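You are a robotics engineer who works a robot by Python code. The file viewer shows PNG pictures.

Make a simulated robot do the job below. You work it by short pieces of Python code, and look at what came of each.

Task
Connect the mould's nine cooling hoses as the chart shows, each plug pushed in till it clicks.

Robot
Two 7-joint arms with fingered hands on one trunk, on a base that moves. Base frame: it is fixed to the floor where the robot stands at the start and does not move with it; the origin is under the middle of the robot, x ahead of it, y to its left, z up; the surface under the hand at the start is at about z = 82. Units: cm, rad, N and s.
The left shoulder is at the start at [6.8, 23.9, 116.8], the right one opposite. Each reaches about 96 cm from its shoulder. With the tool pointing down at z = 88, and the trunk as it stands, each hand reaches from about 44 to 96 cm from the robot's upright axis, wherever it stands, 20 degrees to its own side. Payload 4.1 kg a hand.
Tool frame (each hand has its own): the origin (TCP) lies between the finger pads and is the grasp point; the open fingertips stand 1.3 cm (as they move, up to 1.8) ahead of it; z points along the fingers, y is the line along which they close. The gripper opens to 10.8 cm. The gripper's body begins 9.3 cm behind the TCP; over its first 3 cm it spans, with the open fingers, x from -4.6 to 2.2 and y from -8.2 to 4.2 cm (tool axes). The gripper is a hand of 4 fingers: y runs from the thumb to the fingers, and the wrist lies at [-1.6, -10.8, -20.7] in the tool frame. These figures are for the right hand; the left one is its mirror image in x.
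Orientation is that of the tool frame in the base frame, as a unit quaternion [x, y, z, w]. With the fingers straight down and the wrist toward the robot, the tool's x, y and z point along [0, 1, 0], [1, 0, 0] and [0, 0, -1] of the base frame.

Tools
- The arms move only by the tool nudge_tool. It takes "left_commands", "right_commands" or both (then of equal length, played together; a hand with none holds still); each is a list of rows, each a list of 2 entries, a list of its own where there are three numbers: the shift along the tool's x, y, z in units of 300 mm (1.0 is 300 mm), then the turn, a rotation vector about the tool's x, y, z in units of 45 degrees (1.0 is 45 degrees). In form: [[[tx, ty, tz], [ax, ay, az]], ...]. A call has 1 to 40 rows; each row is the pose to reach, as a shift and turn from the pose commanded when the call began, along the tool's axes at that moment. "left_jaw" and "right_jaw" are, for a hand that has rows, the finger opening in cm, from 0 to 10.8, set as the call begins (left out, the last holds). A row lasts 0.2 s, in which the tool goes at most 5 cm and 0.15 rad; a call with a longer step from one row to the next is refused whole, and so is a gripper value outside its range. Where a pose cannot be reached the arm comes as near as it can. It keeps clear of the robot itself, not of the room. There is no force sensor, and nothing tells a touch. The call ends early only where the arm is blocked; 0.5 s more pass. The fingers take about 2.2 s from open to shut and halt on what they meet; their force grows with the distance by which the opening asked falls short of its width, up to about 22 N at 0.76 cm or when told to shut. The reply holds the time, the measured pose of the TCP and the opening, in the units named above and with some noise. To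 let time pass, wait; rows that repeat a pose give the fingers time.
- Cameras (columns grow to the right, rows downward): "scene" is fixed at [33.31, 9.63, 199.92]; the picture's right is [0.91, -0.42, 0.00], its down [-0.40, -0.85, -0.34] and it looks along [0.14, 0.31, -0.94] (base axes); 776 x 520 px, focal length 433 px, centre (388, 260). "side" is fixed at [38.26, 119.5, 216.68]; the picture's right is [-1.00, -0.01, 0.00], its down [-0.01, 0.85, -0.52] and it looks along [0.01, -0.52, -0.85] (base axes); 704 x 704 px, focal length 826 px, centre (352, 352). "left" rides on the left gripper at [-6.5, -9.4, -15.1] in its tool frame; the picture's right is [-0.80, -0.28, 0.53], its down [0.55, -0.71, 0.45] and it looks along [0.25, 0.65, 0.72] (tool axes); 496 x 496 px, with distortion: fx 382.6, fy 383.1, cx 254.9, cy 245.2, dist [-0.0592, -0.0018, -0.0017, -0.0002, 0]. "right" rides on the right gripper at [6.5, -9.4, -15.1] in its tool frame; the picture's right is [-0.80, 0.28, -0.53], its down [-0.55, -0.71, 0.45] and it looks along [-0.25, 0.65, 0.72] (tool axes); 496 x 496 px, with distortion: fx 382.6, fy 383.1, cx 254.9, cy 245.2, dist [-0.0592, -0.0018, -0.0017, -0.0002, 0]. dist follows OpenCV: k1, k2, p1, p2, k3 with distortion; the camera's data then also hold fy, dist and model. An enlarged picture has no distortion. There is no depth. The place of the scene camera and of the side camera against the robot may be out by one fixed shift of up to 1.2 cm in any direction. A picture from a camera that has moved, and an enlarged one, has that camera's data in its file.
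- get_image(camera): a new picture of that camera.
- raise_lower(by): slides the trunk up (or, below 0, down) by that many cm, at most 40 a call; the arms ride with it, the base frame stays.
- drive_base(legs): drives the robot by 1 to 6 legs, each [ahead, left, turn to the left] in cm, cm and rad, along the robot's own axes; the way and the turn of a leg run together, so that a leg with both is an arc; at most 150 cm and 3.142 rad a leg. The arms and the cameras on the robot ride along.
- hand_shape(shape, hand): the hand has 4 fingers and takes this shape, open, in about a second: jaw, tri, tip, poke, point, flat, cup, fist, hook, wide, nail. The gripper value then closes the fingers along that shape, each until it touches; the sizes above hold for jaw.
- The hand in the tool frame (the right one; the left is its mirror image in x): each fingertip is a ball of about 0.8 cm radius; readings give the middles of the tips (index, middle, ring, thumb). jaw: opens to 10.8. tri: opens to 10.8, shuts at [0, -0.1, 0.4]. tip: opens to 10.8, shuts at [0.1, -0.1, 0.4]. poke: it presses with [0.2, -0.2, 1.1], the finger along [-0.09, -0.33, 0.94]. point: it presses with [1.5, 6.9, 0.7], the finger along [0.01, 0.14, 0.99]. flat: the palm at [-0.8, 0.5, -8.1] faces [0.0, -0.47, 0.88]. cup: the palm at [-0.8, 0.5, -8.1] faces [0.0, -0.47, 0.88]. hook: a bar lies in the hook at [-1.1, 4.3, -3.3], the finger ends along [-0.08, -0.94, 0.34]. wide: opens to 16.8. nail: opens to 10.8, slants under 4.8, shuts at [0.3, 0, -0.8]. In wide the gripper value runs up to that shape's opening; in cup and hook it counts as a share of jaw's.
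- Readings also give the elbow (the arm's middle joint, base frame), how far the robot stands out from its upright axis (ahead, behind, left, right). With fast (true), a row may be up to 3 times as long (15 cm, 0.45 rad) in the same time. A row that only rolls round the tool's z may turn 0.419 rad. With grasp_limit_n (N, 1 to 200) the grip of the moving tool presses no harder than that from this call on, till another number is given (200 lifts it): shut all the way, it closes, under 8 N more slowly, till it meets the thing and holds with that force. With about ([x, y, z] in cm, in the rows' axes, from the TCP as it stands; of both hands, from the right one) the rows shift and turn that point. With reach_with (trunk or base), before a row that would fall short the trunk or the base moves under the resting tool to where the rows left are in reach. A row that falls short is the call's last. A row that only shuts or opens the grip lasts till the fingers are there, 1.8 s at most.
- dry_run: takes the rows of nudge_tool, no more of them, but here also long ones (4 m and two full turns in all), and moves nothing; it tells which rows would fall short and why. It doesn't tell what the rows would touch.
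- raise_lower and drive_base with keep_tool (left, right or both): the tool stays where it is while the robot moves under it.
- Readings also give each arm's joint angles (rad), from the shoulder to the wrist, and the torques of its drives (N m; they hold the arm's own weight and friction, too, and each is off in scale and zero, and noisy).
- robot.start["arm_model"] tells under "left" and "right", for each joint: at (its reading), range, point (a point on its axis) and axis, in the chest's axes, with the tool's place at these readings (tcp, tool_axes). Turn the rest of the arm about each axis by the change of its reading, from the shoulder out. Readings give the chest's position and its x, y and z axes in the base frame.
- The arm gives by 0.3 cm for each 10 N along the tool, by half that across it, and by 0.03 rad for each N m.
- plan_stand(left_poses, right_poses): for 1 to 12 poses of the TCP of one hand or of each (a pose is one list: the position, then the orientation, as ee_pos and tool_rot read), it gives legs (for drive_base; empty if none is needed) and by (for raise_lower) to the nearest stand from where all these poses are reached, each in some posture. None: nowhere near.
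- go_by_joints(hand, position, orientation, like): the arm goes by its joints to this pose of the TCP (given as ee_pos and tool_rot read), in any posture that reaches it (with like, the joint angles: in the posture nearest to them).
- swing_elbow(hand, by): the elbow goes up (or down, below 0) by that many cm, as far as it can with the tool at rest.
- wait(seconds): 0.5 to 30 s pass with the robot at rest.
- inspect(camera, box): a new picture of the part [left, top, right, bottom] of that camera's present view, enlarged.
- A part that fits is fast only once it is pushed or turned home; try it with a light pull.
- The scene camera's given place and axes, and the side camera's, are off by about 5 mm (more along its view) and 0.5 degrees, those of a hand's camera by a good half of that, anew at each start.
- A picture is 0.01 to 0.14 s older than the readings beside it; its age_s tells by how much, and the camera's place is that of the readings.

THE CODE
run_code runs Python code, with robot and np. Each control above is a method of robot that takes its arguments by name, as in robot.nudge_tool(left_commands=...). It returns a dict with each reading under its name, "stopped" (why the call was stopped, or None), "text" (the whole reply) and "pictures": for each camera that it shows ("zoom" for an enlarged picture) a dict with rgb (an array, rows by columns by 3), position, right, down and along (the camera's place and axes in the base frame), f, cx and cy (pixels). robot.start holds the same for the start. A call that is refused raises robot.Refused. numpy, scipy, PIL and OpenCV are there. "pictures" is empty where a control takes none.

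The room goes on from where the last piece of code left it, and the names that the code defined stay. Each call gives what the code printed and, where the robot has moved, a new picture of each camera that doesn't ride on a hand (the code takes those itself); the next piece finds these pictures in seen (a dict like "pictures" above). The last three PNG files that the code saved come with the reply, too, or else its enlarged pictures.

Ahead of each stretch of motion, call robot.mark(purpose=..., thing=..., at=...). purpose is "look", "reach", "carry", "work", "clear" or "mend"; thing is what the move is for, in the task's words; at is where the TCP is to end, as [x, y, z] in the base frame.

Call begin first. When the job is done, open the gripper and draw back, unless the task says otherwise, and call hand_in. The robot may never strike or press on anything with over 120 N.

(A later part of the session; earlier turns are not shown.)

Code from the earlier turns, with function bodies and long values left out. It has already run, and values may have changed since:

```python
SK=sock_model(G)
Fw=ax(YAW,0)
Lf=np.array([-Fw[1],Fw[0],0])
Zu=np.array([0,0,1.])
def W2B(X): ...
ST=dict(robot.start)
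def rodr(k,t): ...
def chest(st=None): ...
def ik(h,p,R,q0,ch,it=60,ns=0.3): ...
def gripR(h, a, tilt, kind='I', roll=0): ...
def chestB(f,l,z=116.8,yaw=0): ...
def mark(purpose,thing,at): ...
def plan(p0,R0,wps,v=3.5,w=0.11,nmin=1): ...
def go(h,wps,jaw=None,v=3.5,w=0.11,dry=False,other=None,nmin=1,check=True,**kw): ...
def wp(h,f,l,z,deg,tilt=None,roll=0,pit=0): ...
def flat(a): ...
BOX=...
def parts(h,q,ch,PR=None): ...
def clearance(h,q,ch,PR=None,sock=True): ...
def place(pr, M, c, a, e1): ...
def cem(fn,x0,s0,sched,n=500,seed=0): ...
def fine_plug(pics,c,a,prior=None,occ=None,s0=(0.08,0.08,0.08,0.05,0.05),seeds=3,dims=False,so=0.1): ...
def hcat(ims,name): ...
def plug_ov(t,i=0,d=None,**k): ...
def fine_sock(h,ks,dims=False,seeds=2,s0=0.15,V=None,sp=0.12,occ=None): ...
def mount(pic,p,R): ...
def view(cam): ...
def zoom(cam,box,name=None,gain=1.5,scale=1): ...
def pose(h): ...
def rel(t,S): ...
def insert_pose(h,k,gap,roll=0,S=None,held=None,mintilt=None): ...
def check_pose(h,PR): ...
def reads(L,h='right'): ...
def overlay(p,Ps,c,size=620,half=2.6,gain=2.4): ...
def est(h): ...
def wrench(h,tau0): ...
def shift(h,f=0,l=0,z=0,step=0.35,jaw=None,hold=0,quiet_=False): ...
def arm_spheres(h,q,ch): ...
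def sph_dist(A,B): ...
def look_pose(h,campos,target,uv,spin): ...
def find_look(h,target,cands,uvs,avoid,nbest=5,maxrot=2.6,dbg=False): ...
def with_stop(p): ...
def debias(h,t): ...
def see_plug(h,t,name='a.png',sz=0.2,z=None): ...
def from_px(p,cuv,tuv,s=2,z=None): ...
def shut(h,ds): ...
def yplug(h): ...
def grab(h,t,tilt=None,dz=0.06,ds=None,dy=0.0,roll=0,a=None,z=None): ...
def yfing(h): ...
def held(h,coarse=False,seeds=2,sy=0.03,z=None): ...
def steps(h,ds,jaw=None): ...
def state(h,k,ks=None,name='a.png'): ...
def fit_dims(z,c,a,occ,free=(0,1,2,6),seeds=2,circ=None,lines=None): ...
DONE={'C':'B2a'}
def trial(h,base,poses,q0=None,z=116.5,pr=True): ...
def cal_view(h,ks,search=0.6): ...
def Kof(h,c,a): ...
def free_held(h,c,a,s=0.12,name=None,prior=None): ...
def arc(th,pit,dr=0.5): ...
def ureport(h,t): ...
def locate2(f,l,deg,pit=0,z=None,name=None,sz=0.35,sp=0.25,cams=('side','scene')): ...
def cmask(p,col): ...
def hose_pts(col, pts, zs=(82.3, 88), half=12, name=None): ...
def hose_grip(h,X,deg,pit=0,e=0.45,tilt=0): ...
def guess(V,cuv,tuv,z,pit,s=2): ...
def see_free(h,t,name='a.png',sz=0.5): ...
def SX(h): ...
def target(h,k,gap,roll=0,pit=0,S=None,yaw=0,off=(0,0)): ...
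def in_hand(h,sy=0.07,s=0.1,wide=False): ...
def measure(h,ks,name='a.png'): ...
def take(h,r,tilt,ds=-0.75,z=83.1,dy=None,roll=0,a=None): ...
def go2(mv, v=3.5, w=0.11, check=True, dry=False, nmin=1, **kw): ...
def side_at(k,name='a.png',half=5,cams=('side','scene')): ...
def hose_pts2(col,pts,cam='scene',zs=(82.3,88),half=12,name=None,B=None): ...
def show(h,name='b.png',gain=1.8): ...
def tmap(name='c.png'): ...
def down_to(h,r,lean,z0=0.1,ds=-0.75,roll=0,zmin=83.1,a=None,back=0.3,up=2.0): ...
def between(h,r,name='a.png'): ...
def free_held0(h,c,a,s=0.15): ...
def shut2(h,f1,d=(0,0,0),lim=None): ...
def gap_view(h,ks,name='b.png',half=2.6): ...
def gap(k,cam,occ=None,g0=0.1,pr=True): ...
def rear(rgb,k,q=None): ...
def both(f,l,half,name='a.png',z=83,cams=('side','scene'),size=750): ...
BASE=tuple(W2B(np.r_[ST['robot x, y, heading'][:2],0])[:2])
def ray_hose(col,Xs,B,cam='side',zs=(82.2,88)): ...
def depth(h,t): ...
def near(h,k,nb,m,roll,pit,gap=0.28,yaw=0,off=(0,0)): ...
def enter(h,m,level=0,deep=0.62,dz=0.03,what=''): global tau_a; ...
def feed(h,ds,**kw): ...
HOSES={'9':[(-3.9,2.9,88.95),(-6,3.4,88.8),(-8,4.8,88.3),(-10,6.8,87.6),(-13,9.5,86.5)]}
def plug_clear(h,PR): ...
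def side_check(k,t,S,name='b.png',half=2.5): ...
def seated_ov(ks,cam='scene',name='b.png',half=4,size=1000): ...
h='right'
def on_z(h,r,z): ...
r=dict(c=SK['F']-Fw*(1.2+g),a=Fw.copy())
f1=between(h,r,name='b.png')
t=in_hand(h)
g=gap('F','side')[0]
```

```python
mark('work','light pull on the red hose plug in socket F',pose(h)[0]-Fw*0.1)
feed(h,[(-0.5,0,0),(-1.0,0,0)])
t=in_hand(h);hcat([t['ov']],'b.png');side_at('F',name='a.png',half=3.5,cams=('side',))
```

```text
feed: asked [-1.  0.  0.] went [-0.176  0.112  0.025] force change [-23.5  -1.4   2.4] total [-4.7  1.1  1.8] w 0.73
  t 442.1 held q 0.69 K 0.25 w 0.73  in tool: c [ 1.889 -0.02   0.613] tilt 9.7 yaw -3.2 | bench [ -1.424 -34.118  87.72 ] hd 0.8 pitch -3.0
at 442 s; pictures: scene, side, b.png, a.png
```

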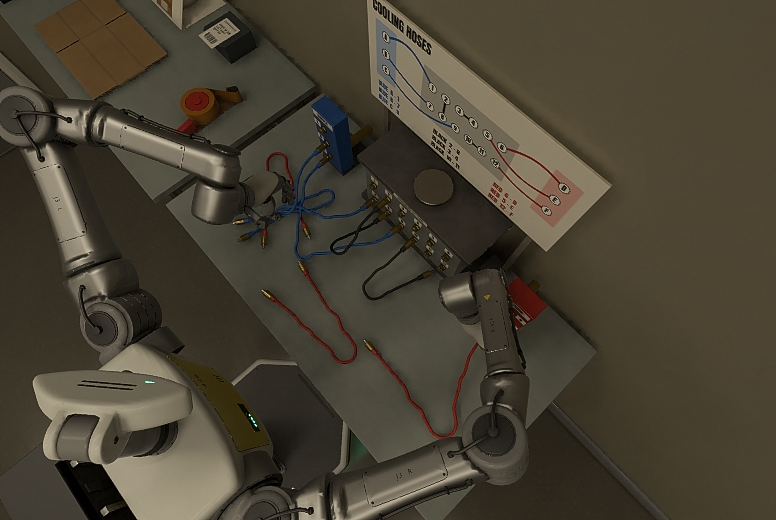

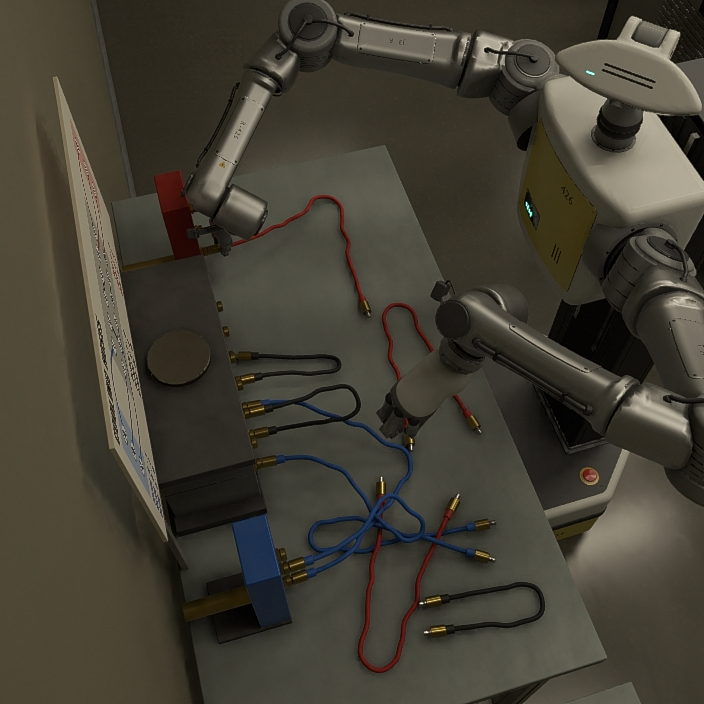

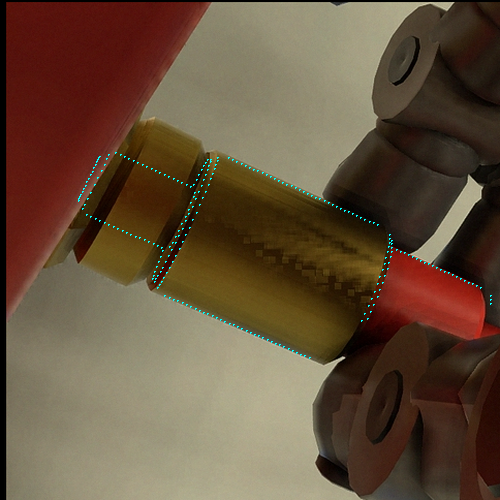

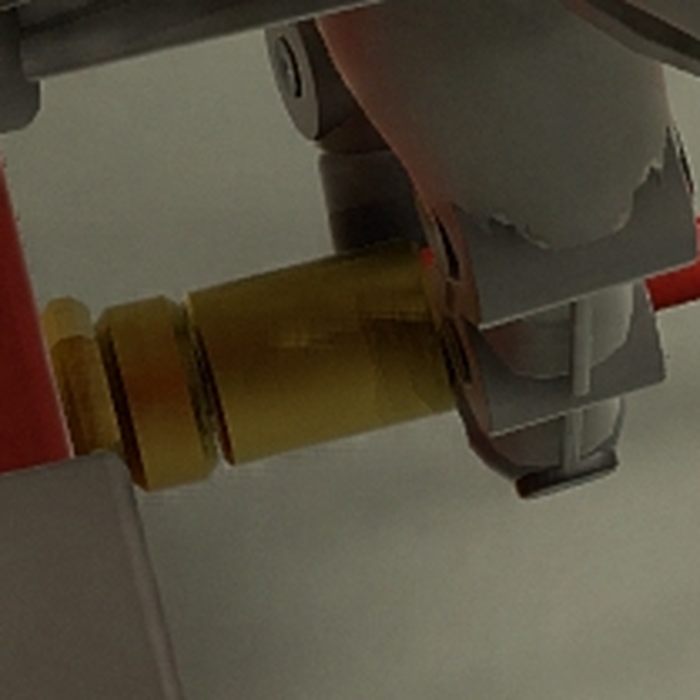

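```python
feed(h,[(-0.2,0,0)])
side_at('F',name='a.png',half=3.5,cams=('side',))
both(-9,-12,14,name='b.png')
```

```text
feed: asked [-0.2  0.   0. ] went [-0.062  0.048 -0.016] force change [-7.2 -0.8 -1. ] total [-11.9   0.3   0.8] w 0.66
at 443 s; pictures: scene, side, a.png, b.png
```

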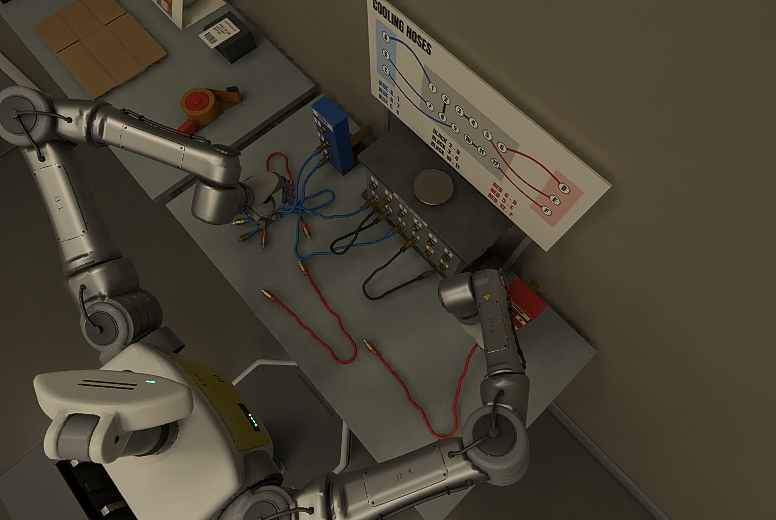

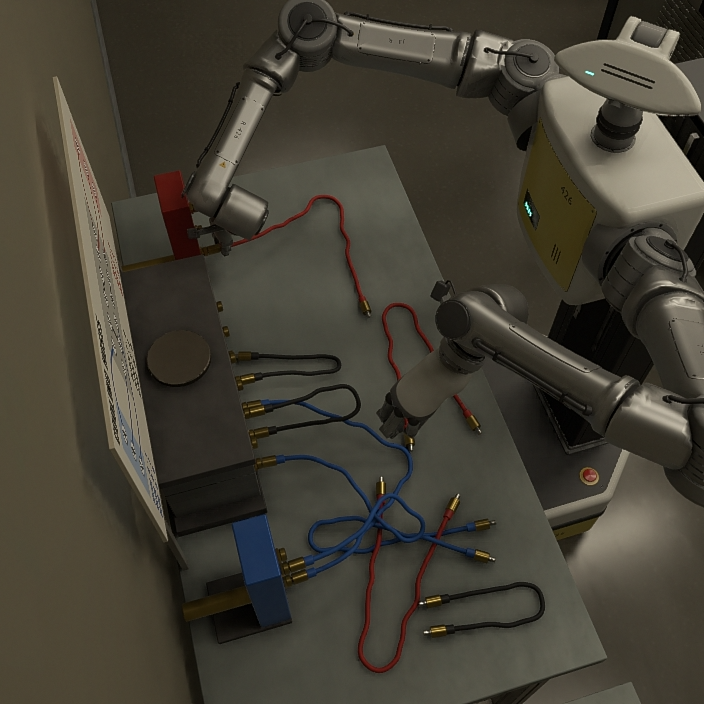

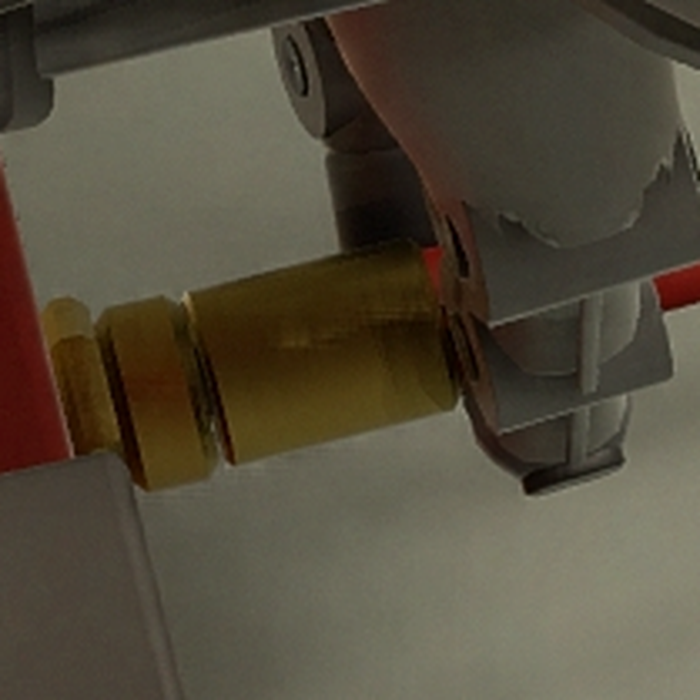

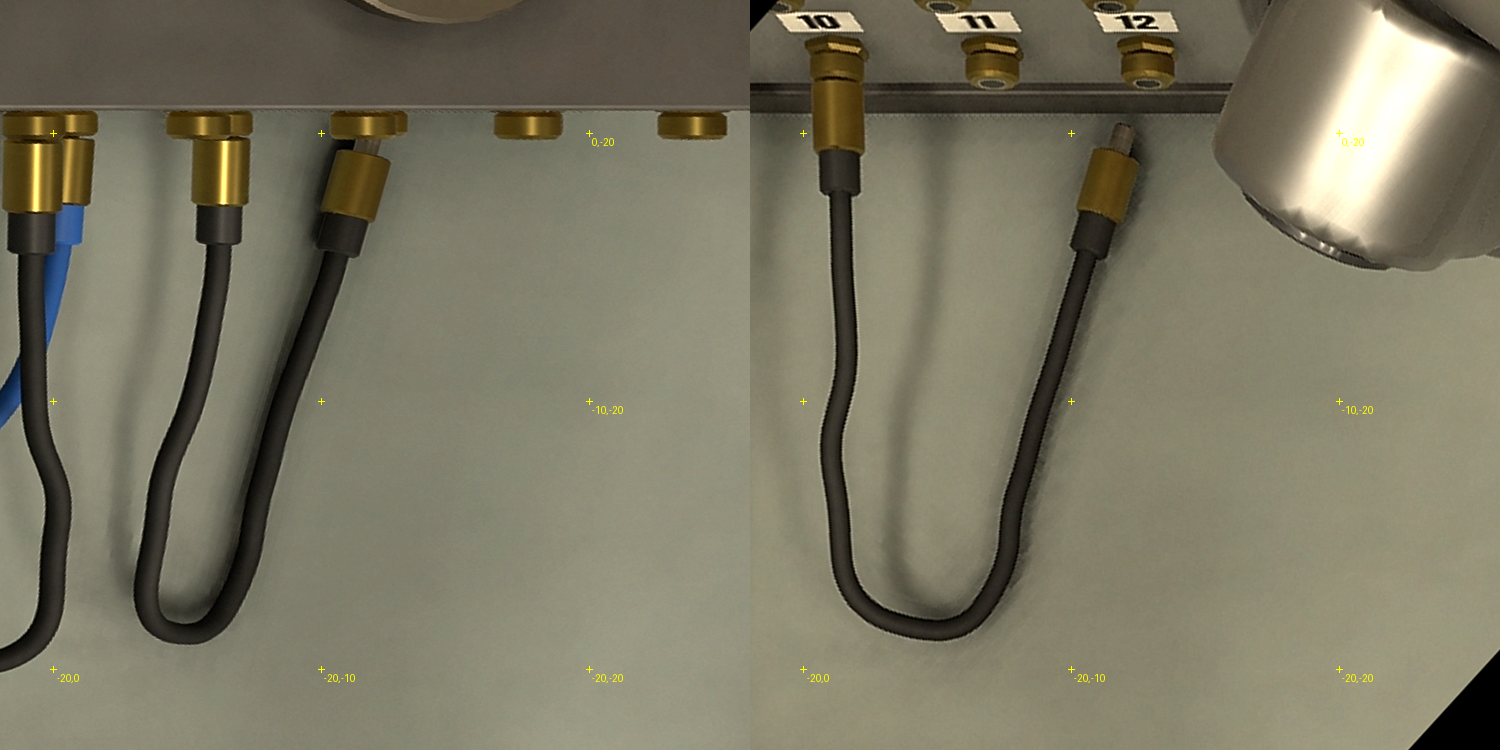

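```python
DONE['F']='R2a'
print(HOSES.keys())
t3=locate2(-1.8,-11.7,-12,name='a.png')
```

```text
dict_keys(['9'])
[ -1.925 -11.316  82.877] hd -16.7 pitch -1.2 inl 131 [77, 88]
at 443 s; pictures: a.png
```

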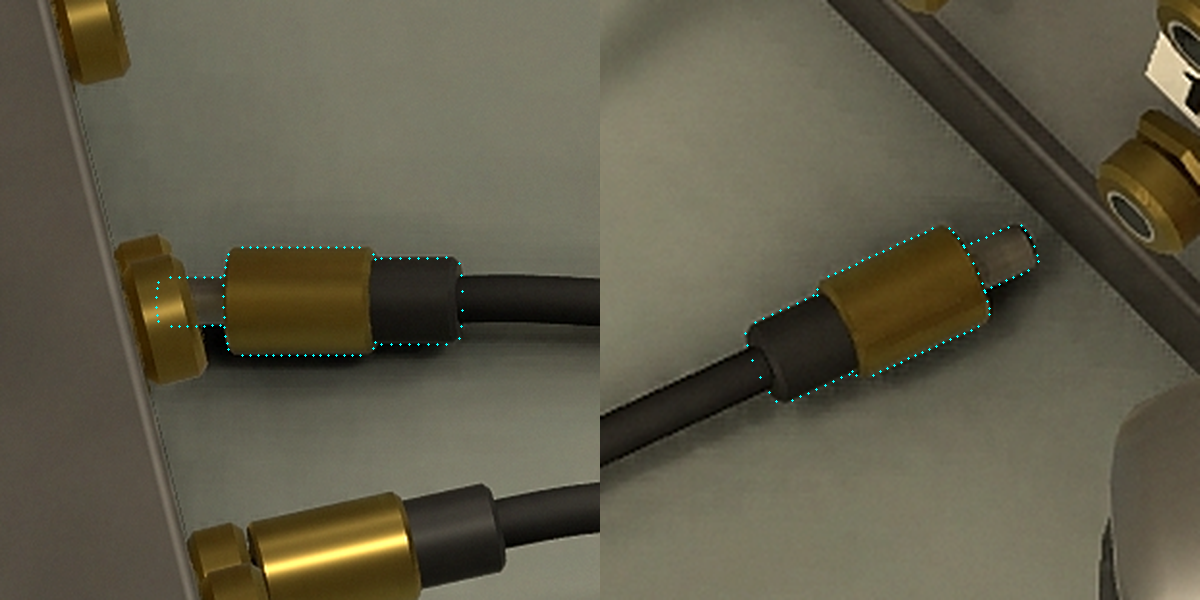

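```python
print(BOX)
def gpose(h,t,lean,z0=0.3,ds=-0.8,roll=0,dy=0,zmin=83.05):
    a=rodr(Zu,np.radians(dy))@flat(t['a']);R=gripR(h,a,np.radians(lean),roll=np.radians(roll))
    g=t['c']+t['a']*ds-R@np.array([0,{'left':-0.1,'right':0.05}[h],z0]);g[2]=max(g[2],zmin);return g,R
for lean,dy,roll in[(7,0,0),(9,0,0),(9,-6,0),(9,-10,0),(9,0,10),(9,0,20),(9,-6,15)]:
    G=gpose('left',t3,lean,dy=dy,roll=roll);print(lean,dy,roll);q=trial('left',BASE,[wp('left',-15,-5,95,-40,tilt=7),(G[0]+Zu*4-Fw*3,G[1]),G],pr=False)
    c=clearance('left',q,chestB(*BASE,116.5),G);print('  ',c,q.round(1), plug_clear('left',G))
```

```text
{'mould': ([1.5, -18.2, 82], [17, 18.2, 102]), 'plate': ([1.0, -20.3, 102], [17, 20.3, 104.1]), 'foot': ([1.0, -20.3, 82], [17, 20.3, 84]), 'ring': ([4, -5.2, 104], [14.5, 5.2, 105.5]), 'supply': ([1.5, 29.5, 82], [6.5, 38.6, 106.5]), 'return': ([1.5, -38.6, 82], [6.5, -29.5, 106.5]), 'chart': ([15, -31, 106], [17, 31, 139]), 'bench': ([-44.5, -58, 78], [20, 58, 82]), 'bench2': ([-46, 60, 70], [22, 170, 86]), 'things2': ([-36, 66, 86], [15, 110, 98])}
7 0 0
   {'wrist': ('plate', 4.3), 'fore': ('plate', 12.0), 'elbow': ('plate', 14.0), 'j7': ('s6', 3.6), 'cam': ('plate', 1.4), 'hand': ('s11', 0.2)} [ 1.7  0.1 -1.9  0.9 -1.7  1.5 -0.7] {'p10': 2.4}
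9 0 0
   {'wrist': ('plate', 5.0), 'fore': ('plate', 12.6), 'elbow': ('plate', 14.1), 'j7': ('s6', 4.0), 'cam': ('plate', 1.6), 'hand': ('s11', 0.4)} [ 1.7  0.1 -1.9  0.9 -1.7  1.5 -0.7] {'p10': 2.4}
9 -6 0
   {'wrist': ('plate', 5.9), 'fore': ('plate', 13.2), 'elbow': ('plate', 14.4), 'j7': ('s6', 4.4), 'cam': ('plate', 2.5), 'hand': ('s11', 0.1)} [ 1.7  0.2 -1.9  1.  -1.7  1.4 -0.7] {'p10': 2.3}
9 -10 0
   {'wrist': ('plate', 6.5), 'fore': ('plate', 13.5), 'elbow': ('plate', 14.6), 'j7': ('s6', 4.6), 'cam': ('plate', 3.1), 'hand': ('s11', -0.1)} [ 1.7  0.2 -1.9  1.  -1.8  1.4 -0.7] {'p10': 2.3}
9 0 10
   {'wrist': ('plate', 6.5), 'fore': ('bench', 11.0), 'elbow': ('plate', 14.5), 'j7': ('s6', 5.1), 'cam': ('return', 4.3), 'hand': ('s11', 0.5)} [ 1.7  0.  -1.9  0.8 -1.7  1.6 -0.7] {}
9 0 20
   {'wrist': ('bench', 6.4), 'fore': ('bench', 7.6), 'elbow': ('plate', 14.9), 'j7': ('s6', 6.7), 'cam': ('return', 3.3), 'hand': ('s11', 0.7)} [ 1.7 -0.1 -2.   0.7 -1.8  1.7 -0.7] {}
9 -6 15
   {'wrist': ('bench', 8.2), 'fore': ('bench', 9.4), 'elbow': ('plate', 15.0), 'j7': ('s6', 6.3), 'cam': ('return', 4.9), 'hand': ('s11', 0.5)} [ 1.7  0.  -2.   0.9 -1.8  1.6 -0.7] {}
at 443 s; pictures: none, as the robot has not moved
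```

```python
G=gpose('left',t3,8,ds=-0.9);aa=flat(t3['a'])
PRE=(G[0]-aa*3.2+Zu*4.0,G[1])
pr,Rr=pose('right')
WR=[(pr+Zu*2.2-Fw*1.2,Rr),wp('right',-10,-39,95,5,tilt=7),wp('right',-19,-47,98,15,tilt=7)]
WL=[wp('left',-20,5,104,-45,tilt=7),wp('left',-12,-7.5,96,-25,tilt=8),PRE]
ps=go2({'right':(WR,2.8,2),'left':(WL,2.7,3)},dry=True)
def armdist(ql,qr,ch):
    A=parts('left',ql,ch);B=parts('right',qr,ch);best=(99,)
    for ka,(Pa,ra) in A.items():
        for kb,(Pb,rb) in B.items():
            d=np.linalg.norm(Pa[:,None]-Pb[None],axis=2)-np.broadcast_to(ra,len(Pa))[:,None]-np.broadcast_to(rb,len(Pb))[None]
            if d.min()<best[0]: best=(round(float(d.min()),1),ka,kb)
    return best
def sim2(ps,every=2):
    ch=chest();q={k:np.array(ST[k+'_joint angles']) for k in('left','right')};n=len(list(ps.values())[0])
    for i in range(n):
        s=''
        for k in ps:
            q[k],e,mg,pp=ik(k,*ps[k][i],q[k],ch,30,ns=0.0);c=clearance(k,q[k],ch);kk=min(c,key=lambda x:c[x][1]);s+=f' {k} {W2B(ps[k][i][0]).round(1)} e{e:.2f} mg{mg:.2f} {kk}:{c[kk]}'
        if i%every==0 or i==n-1: print(i,s,armdist(q['left'],q['right'],ch))
sim2(ps)
```

```text
18 rows: every row is in reach
left fingertips at the last pose, as now bent (base frame): [[55.7, 40.2, 86.9], [53.9, 40.1, 86.7], [51.3, 37.1, 92.8], [54.7, 35.7, 86.9]]
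right fingertips at the last pose, as now bent (base frame): [[54.3, -2.1, 97.8], [52.7, -2.8, 97.6], [49.5, -3.1, 104.8], [52.1, -0.5, 97.8]]
0  right [ -3.5 -34.1  88.3] e0.00 mg0.39 cam:('plate', 2.0) left [-22.4  20.  105.9] e0.00 mg0.19 hand:('plate', 20.0) (34.7, 'cam', 'wrist')
2  right [ -3.8 -34.1  88.9] e0.00 mg0.38 cam:('plate', 2.2) left [-22.4  20.  105.9] e0.00 mg0.19 hand:('plate', 20.0) (34.3, 'cam', 'wrist')
4  right [ -5.4 -34.3  91.3] e0.00 mg0.35 hand:('sE', 3.6) left [-22.2  16.1 105.8] e0.00 mg0.19 hand:('plate', 19.8) (28.7, 'cam', 'wrist')
6  right [ -7.4 -36.1  93.3] e0.00 mg0.35 cam:('return', 4.6) left [-21.1   9.6 104.9] e0.00 mg0.27 hand:('plate', 18.7) (21.3, 'cam', 'wrist')
8  right [ -9.4 -38.4  94.7] e0.00 mg0.36 cam:('return', 6.5) left [-19.5   3.3 103.5] e0.00 mg0.42 hand:('plate', 17.0) (14.6, 'cam', 'wrist')
10  right [-11.7 -40.5  95.8] e0.00 mg0.37 cam:('return', 9.3) left [-16.7  -2.1 101. ] e0.00 mg0.39 hand:('plate', 14.3) (9.6, 'cam', 'wrist')
12  right [-14.1 -42.7  96.8] e0.00 mg0.39 cam:('return', 12.3) left [-13.3  -6.5  97.4] e0.00 mg0.37 hand:('s4', 10.4) (8.6, 'wrist', 'wrist')
14  right [-16.5 -44.8  97.6] e0.00 mg0.40 cam:('return', 15.3) left [-9.5 -9.  92.6] e0.00 mg0.38 hand:('s5', 6.5) (8.4, 'fore', 'wrist')
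16  right [-18.6 -46.6  98. ] e0.00 mg0.41 cam:('return', 17.7) left [ -6.5 -10.   88.1] e0.00 mg0.41 hand:('s11', 3.8) (11.5, 'wrist', 'cam')
17  right [-19. -47.  98.] e0.00 mg0.40 hand:('bench', 17.9) left [ -5.9 -10.   87.2] e0.00 mg0.41 hand:('s11', 3.1) (12.0, 'wrist', 'cam')
at 443 s; pictures: scene, side
```

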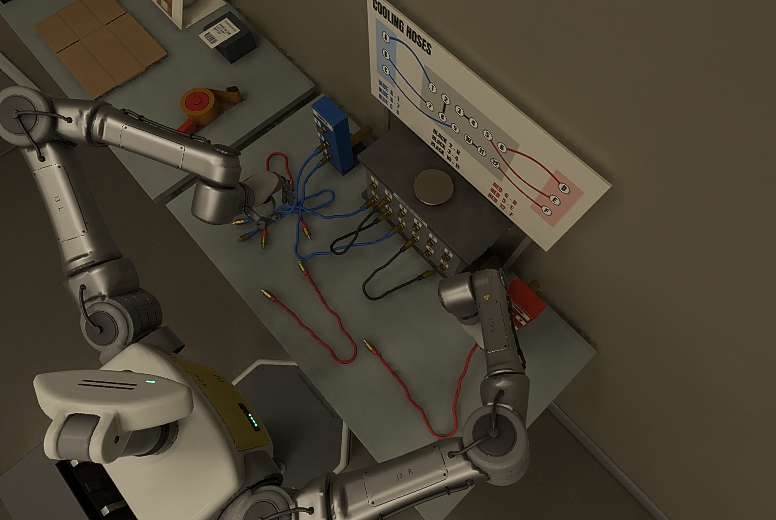

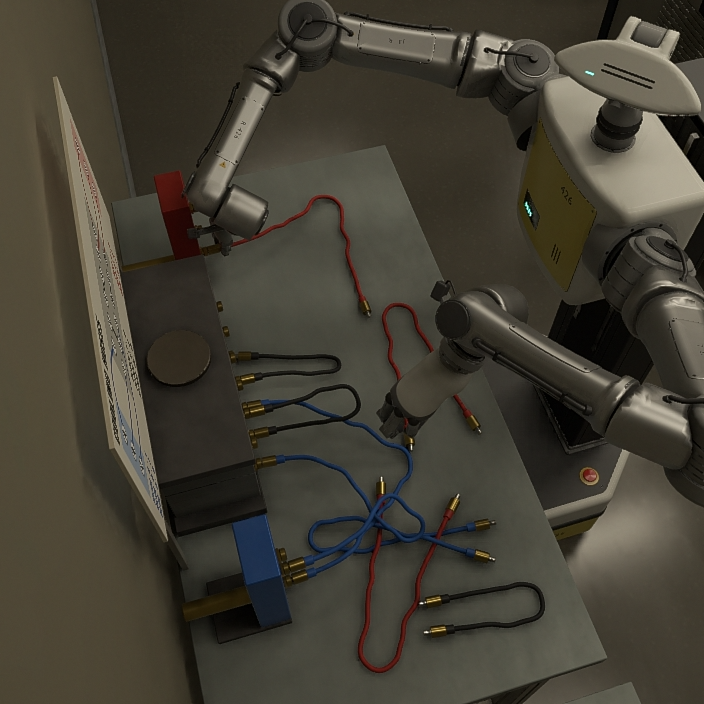

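```python
mark('reach','second plug of the black hose 10-11',PRE[0])
go2({'right':(WR,2.8,2),'left':(WL,2.7,3)},check=False)
h='left';r=see_free(h,t3,sz=0.1);V=show(h)
```

```text
right n=18 at [-19.156 -47.217  97.996] err [-0.156 -0.217 -0.004] rot [-0.001  0.001  0.   ] w 3.06
left n=18 at [ -5.615 -10.104  87.402] err [ 0.249 -0.07   0.21 ] rot [0.001 0.    0.002] w 2.71
  seen q 0.80:  in tool: c [-3.278 -0.103  4.981] tilt 9.8 yaw 0.3 | bench [ -1.868 -11.322  82.926] hd -16.3 pitch -1.8
at 448 s; pictures: scene, side, a.png, b.png
```

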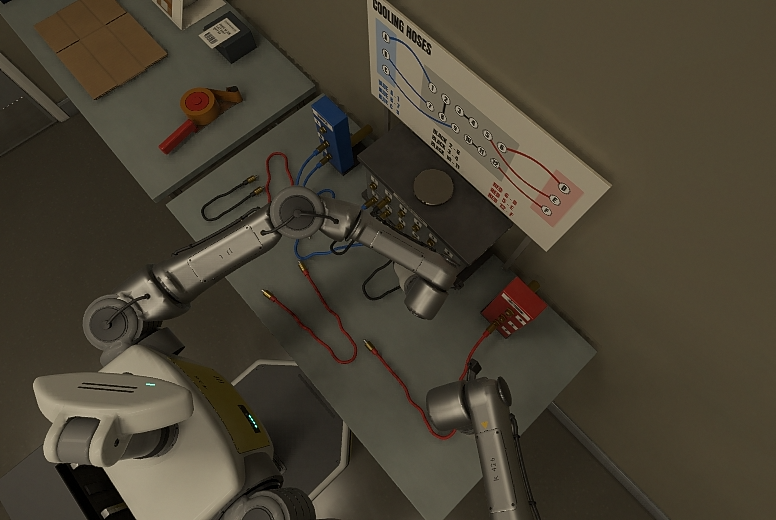

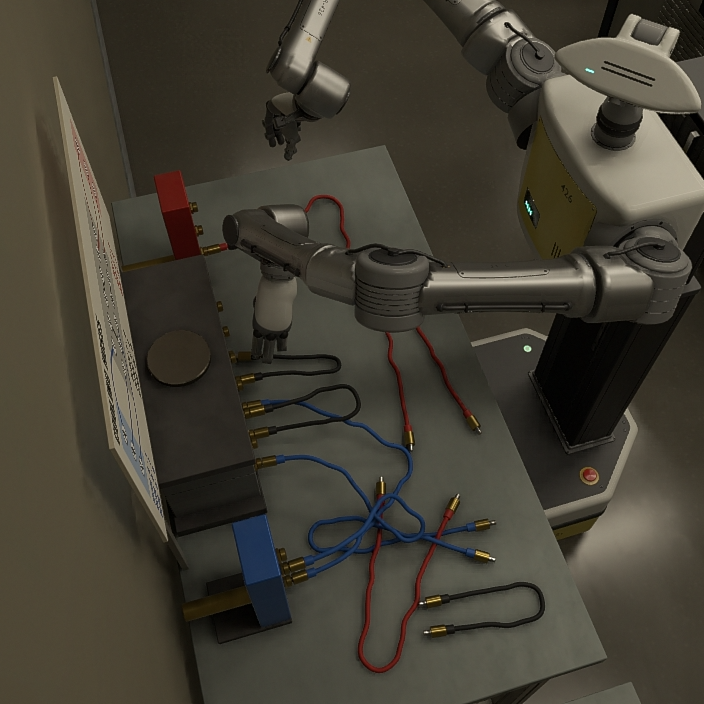

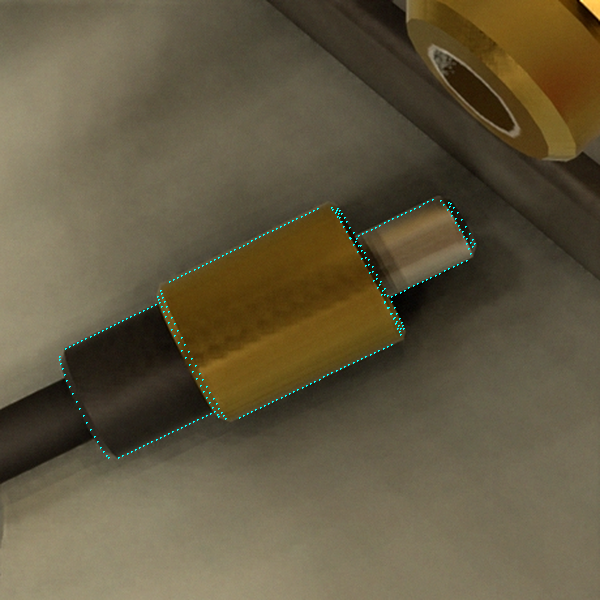

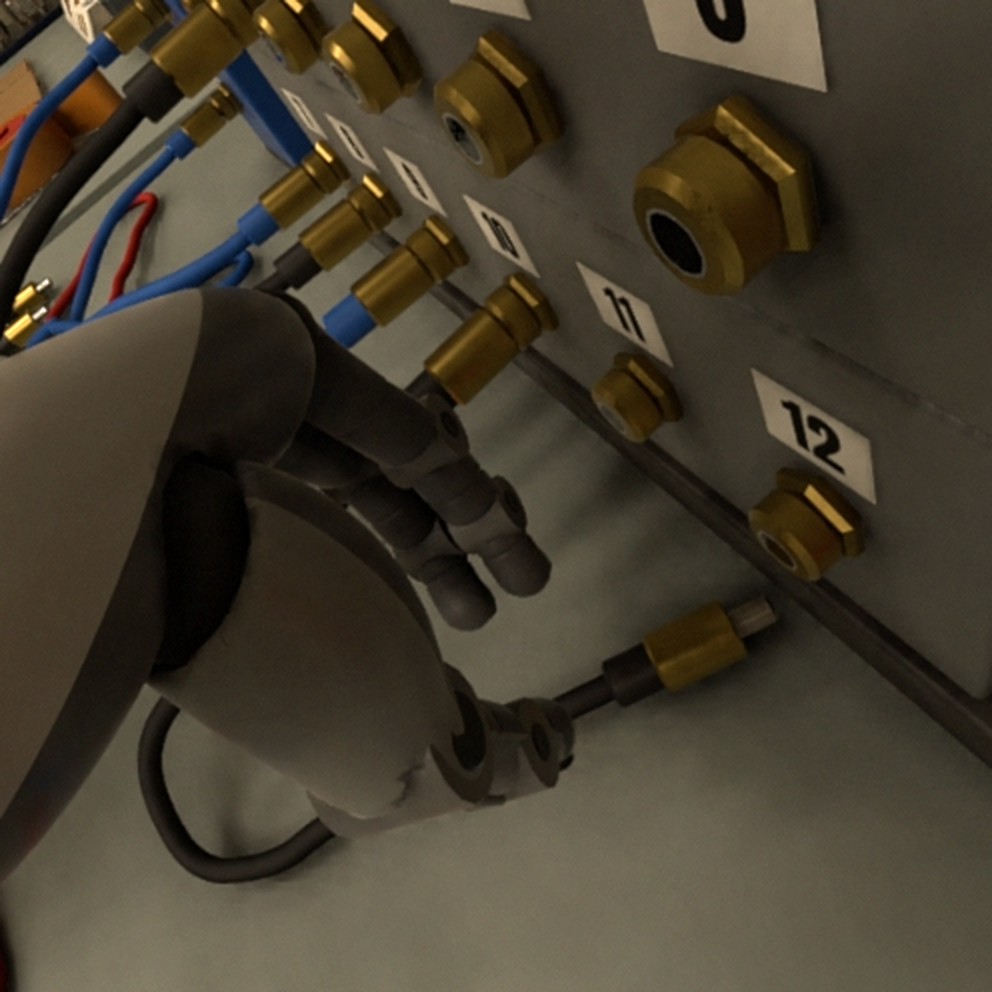

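```python
G=gpose(h,r,7.5,ds=-0.9);check_pose(h,G)
mark('reach','second plug of the black hose 10-11',G[0])
f1=down_to(h,r,7.5,z0=0.3,ds=-0.9,zmin=83.05,back=1.0,up=1.8);V=show(h)
```

```text
pose check: err 0.000 margin 0.46 wrist:plate 4.5 fore:plate 12.0 elbow:plate 13.2 j7:s6 3.7 cam:plate 1.4 hand:s11 0.3
left n=5 at [ -2.788 -10.868  83.316] err [-0.047  0.095  0.065] rot [ 0.006 -0.002 -0.003] w 2.71
  force [-0.3  0.4 -4.9]
  free q 0.81 w 2.71  in tool: c [-0.897 -0.33   0.513] tilt 8.5 yaw -0.0 | bench [ -1.963 -11.453  82.924] hd -16.5 pitch -0.9
  axis at the thumb (y,z) [-0.329  0.379] s -0.91 tips below the axis (index, middle, thumb) [-0.009 -0.014 -0.079] tips y [ 2.14  1.99 -2.27]
at 450 s; pictures: scene, side, a.png, b.png
```

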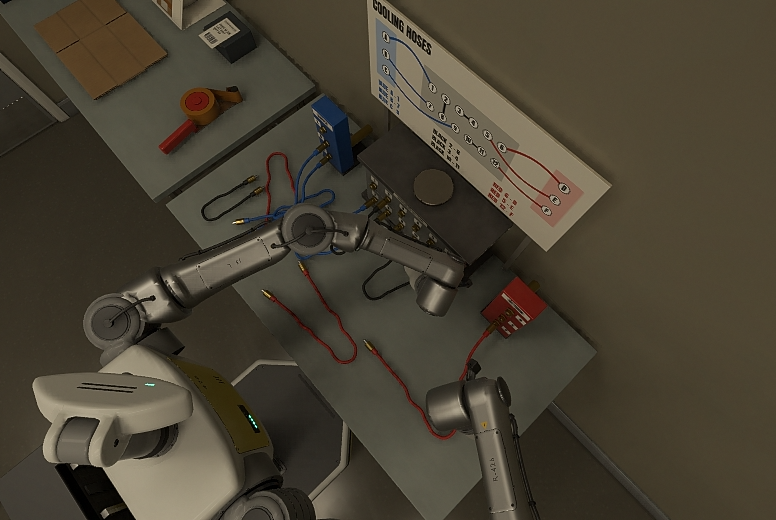

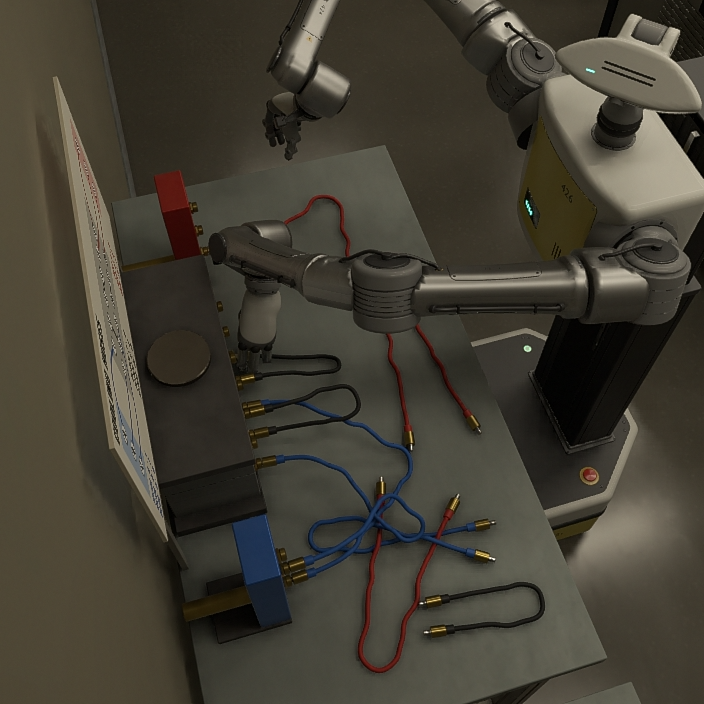

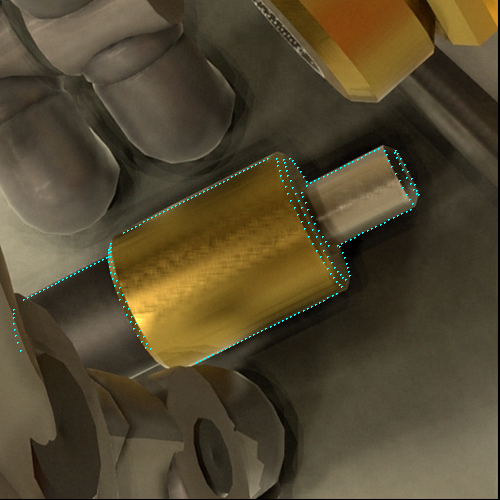

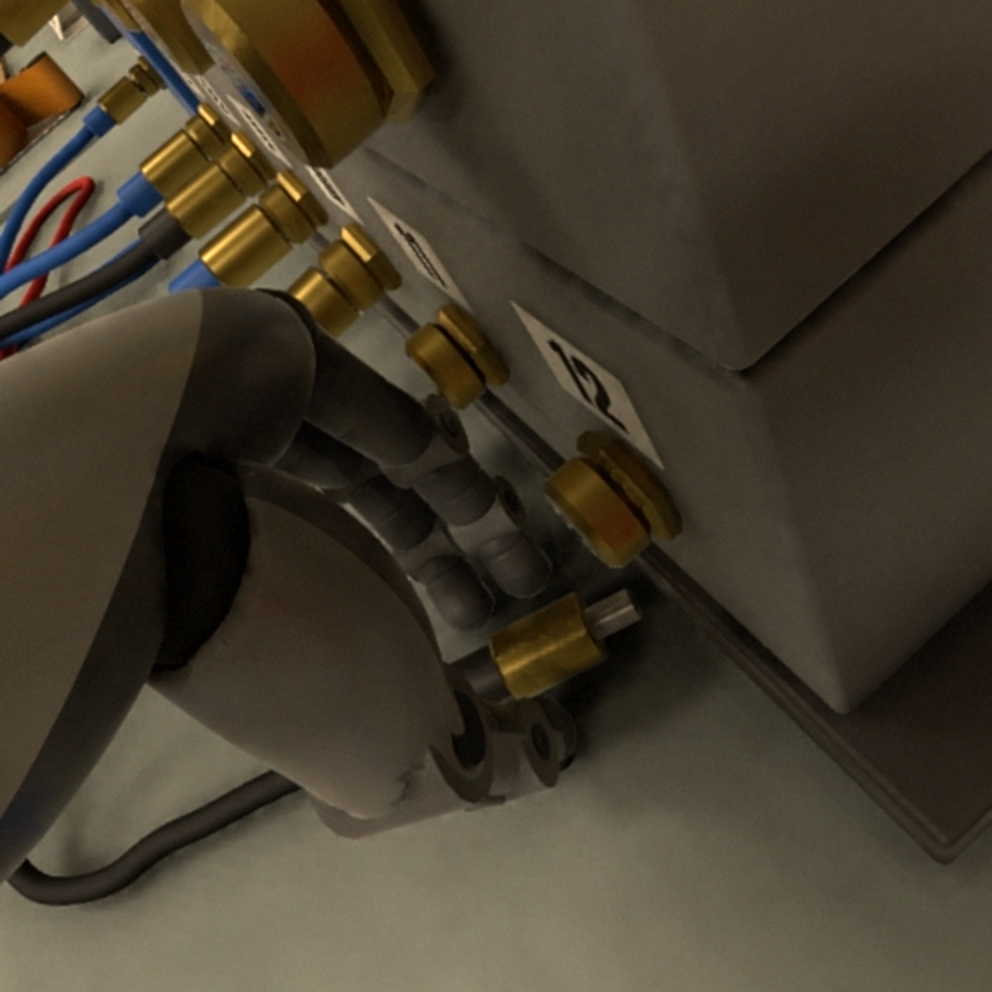

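```python
t=shut2(h,f1,d=(0,-0.2,0.08),lim=200)
p,R=pose(h);P=target(h,'11',1.4,10,6,off=(0,0.25));print(W2B(P[0]))
W=[(p+Zu*1.5-Fw*1.0,R),(p+Zu*4.5-Fw*2.8+Lf*1.0,rodr(Zu,np.radians(4))@R),P]
n,fn=plan(p,R,W,3.0,0.11,1);ps={h:fn(n)};sim2(ps,1)
for PR in ps[h][-3:]: print(plug_clear(h,PR))
```

```text
shut: force [ 0.2 -1.2 -1.9] [[-0.99, 1.31, 0.31], [0.97, 1.15, 0.26], [2.75, -0.74, -6.15], [0.02, -1.56, 0.32]]
  t 451.8 held q 0.80 K -0.05 w 1.49  in tool: c [-0.861 -0.248  0.473] tilt 8.6 yaw 0.5 | bench [ -1.967 -11.513  82.925] hd -16.1 pitch -1.0
  tips below the axis [-0.183  0.064 -0.02 ]
[-4.732 -7.947 89.156]
0  left [ -3.4 -11.   84.2] e0.00 mg0.45 hand:('s11', 0.6) (13.6, 'wrist', 'cam')
1  left [ -4.5 -10.8  85.9] e0.00 mg0.41 hand:('s11', 1.7) (12.4, 'wrist', 'cam')
2  left [-5.6 -9.9 87.9] e0.00 mg0.38 cam:('plate', 2.3) (11.9, 'fore', 'cam')
3  left [-5.5 -9.3 88.6] e0.00 mg0.40 cam:('plate', 2.5) (12.5, 'fore', 'cam')
4  left [-5.3 -8.6 89. ] e0.00 mg0.43 cam:('plate', 2.9) (13.4, 'fore', 'cam')
5  left [-5.  -8.2 89.1] e0.00 mg0.45 cam:('plate', 3.0) (14.1, 'fore', 'cam')
6  left [-4.7 -7.9 89.2] e0.00 mg0.46 cam:('plate', 3.0) (14.5, 'fore', 'cam')
{'p10': 2.1}
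{'p10': 1.6}
{'p10': 1.4}
at 452 s; pictures: scene, side, a.png
```

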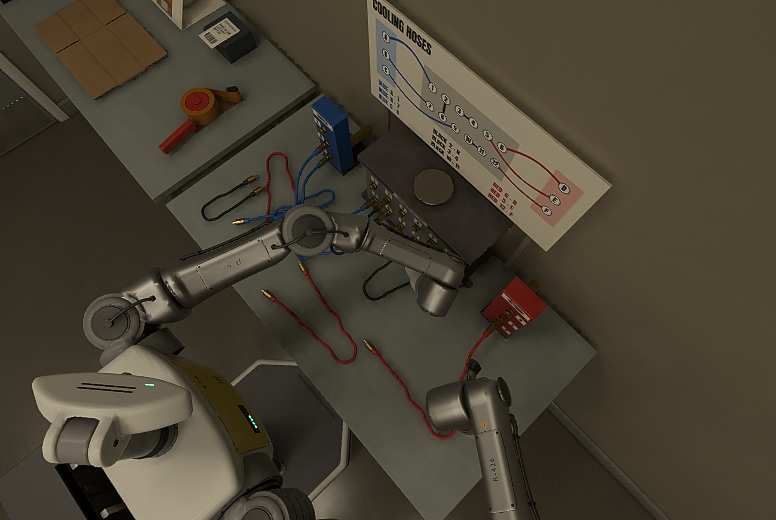

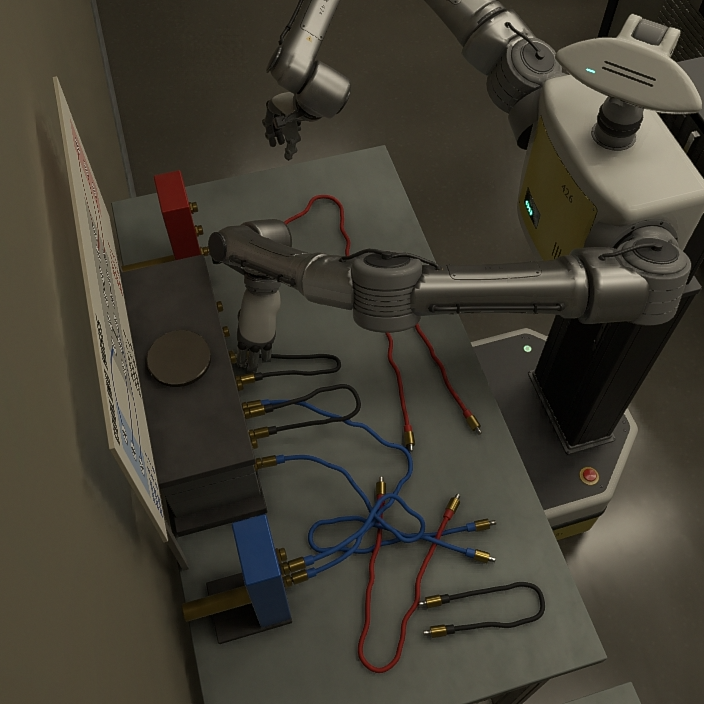

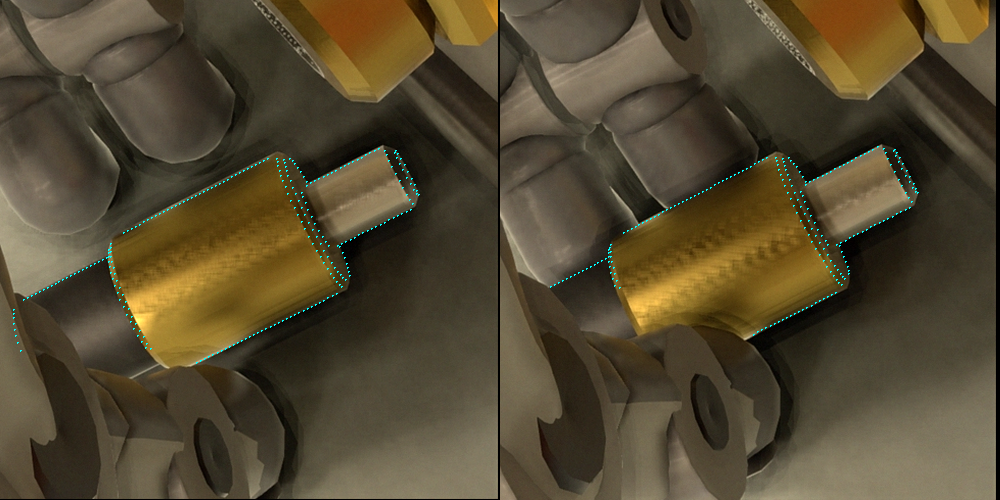

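```python
mark('carry','black hose plug to socket 11',P[0])
go(h,W,v=3.0,check=False)
m=measure(h,['11','12']);depth(h,m['t']);V=show(h)
```

```text
left n=7 at [-4.981 -8.101 88.757] err [-0.249 -0.154 -0.399] rot [-0.005 -0.003  0.003] w 1.23
  sock ['11', '12'] d(f,l,z) [-0.09  -0.181  0.01 ]  q 0.83
  t 453.8 held q 0.76 K 0.01 w 1.23  in tool: c [-0.875 -0.208  0.487] tilt 8.9 yaw -0.2 | bench [-4.016 -8.373 88.551] hd -0.5 pitch 5.9
  pin tip from the mouth: f -1.54 l 0.04 z -0.18 | yaw -0.5 pitch 5.9
  tips below the axis [-0.111  0.062 -0.116] [[-1.03, 1.22, 0.4], [0.97, 1.15, 0.26], [-0.04, -1.5, 0.24]]
at 454 s; pictures: scene, side, a.png, b.png
```

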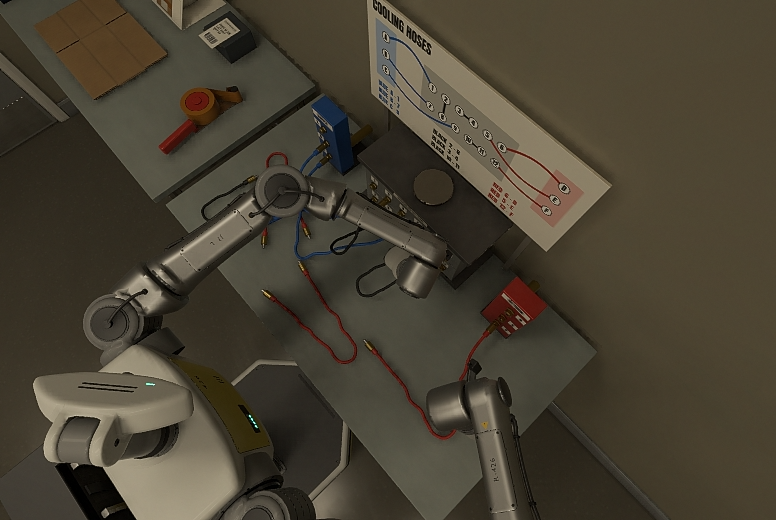

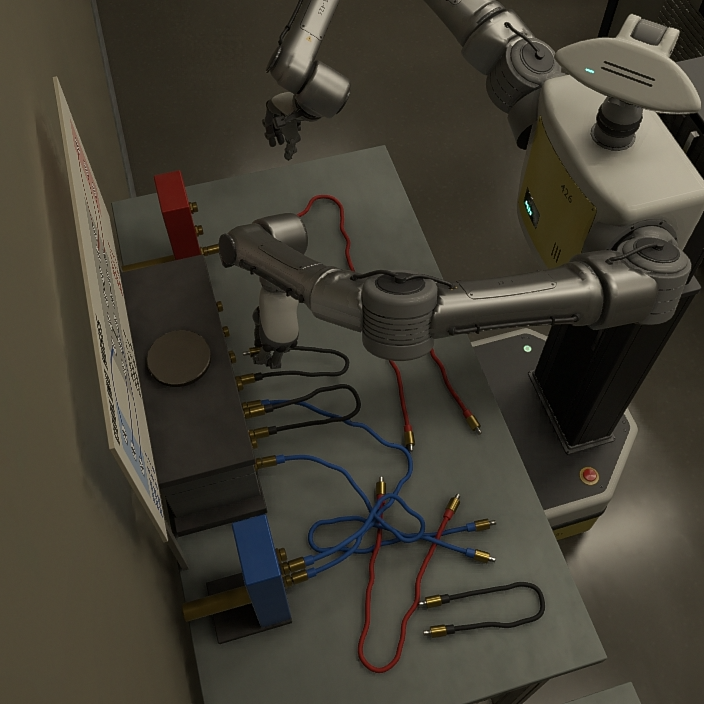

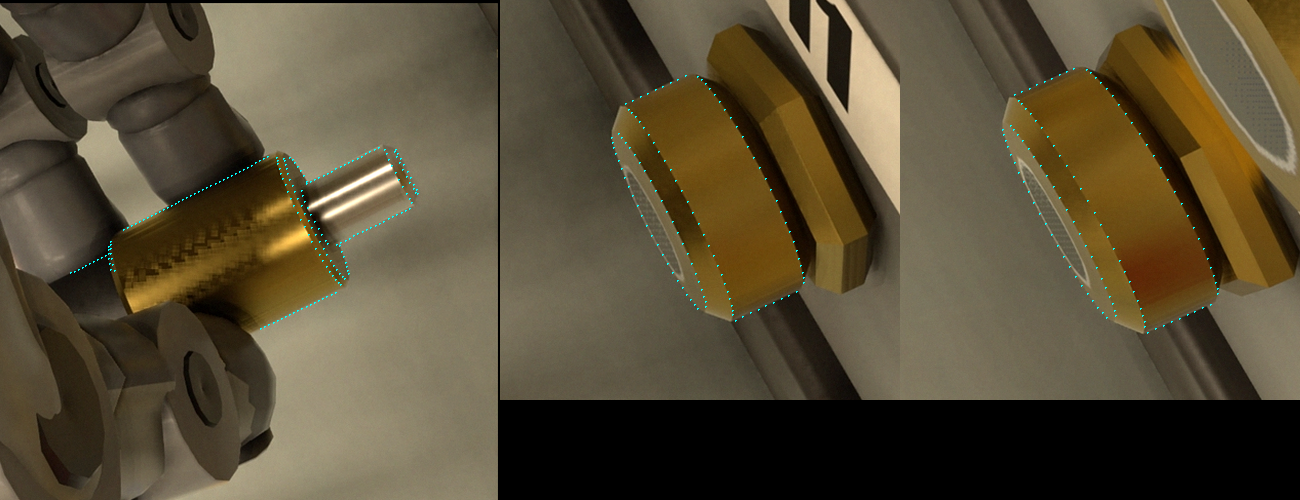

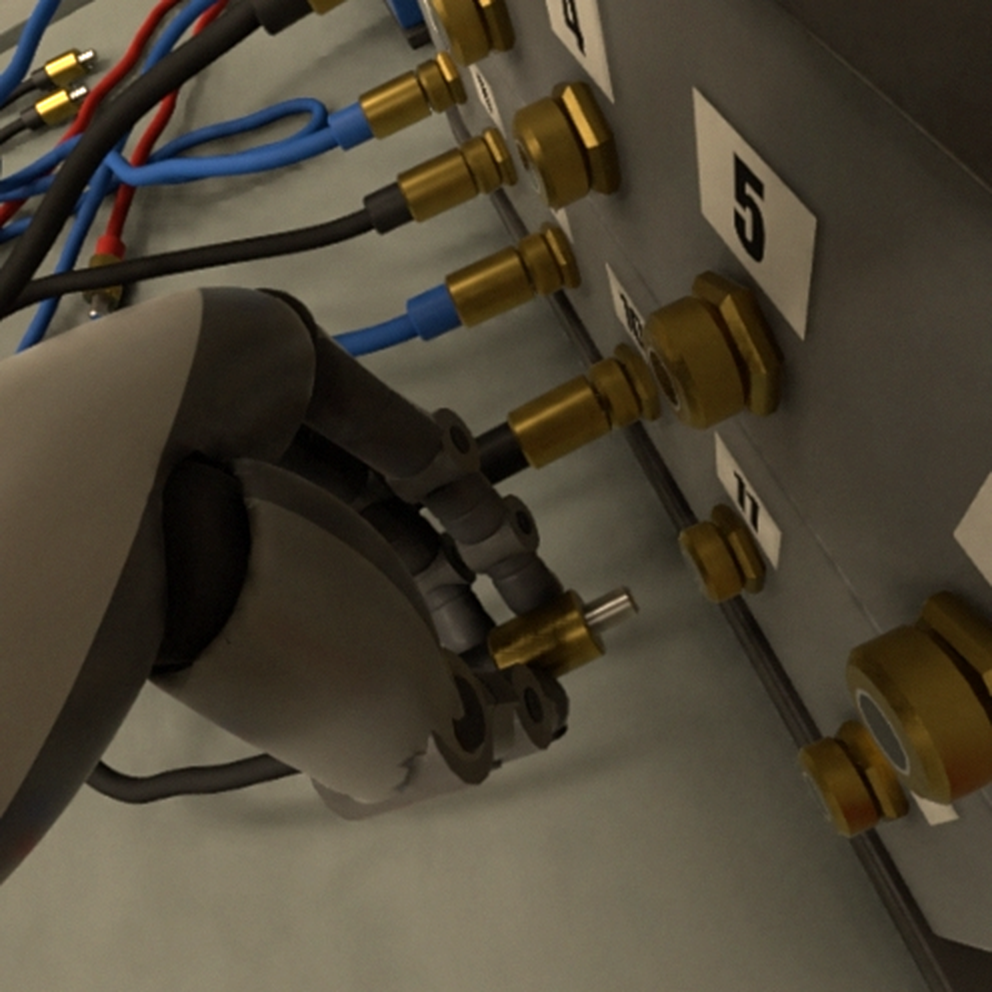

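```python
m=near(h,'11','12',m,10,5.5)
```

```text
left n=1 at [-3.501 -8.051 89.038] err [0.224 0.127 0.08 ] rot [ 0.002  0.003 -0.003] w 1.22
  sock ['11', '12'] d(f,l,z) [ 0.105 -0.055 -0.013]  q 0.68
  t 454.6 held q 0.77 K 0.05 w 1.22  in tool: c [-0.857 -0.172  0.548] tilt 8.8 yaw -0.3 | bench [-2.538 -8.29  88.753] hd -0.3 pitch 5.5
  pin tip from the mouth: f -0.25 l 0.01 z 0.03 | yaw -0.3 pitch 5.5
  tips below the axis [-0.175 -0.005 -0.182] [[-1.03, 1.22, 0.4], [0.97, 1.15, 0.26], [-0.04, -1.5, 0.24]]
at 455 s; pictures: scene, side, a.png
```

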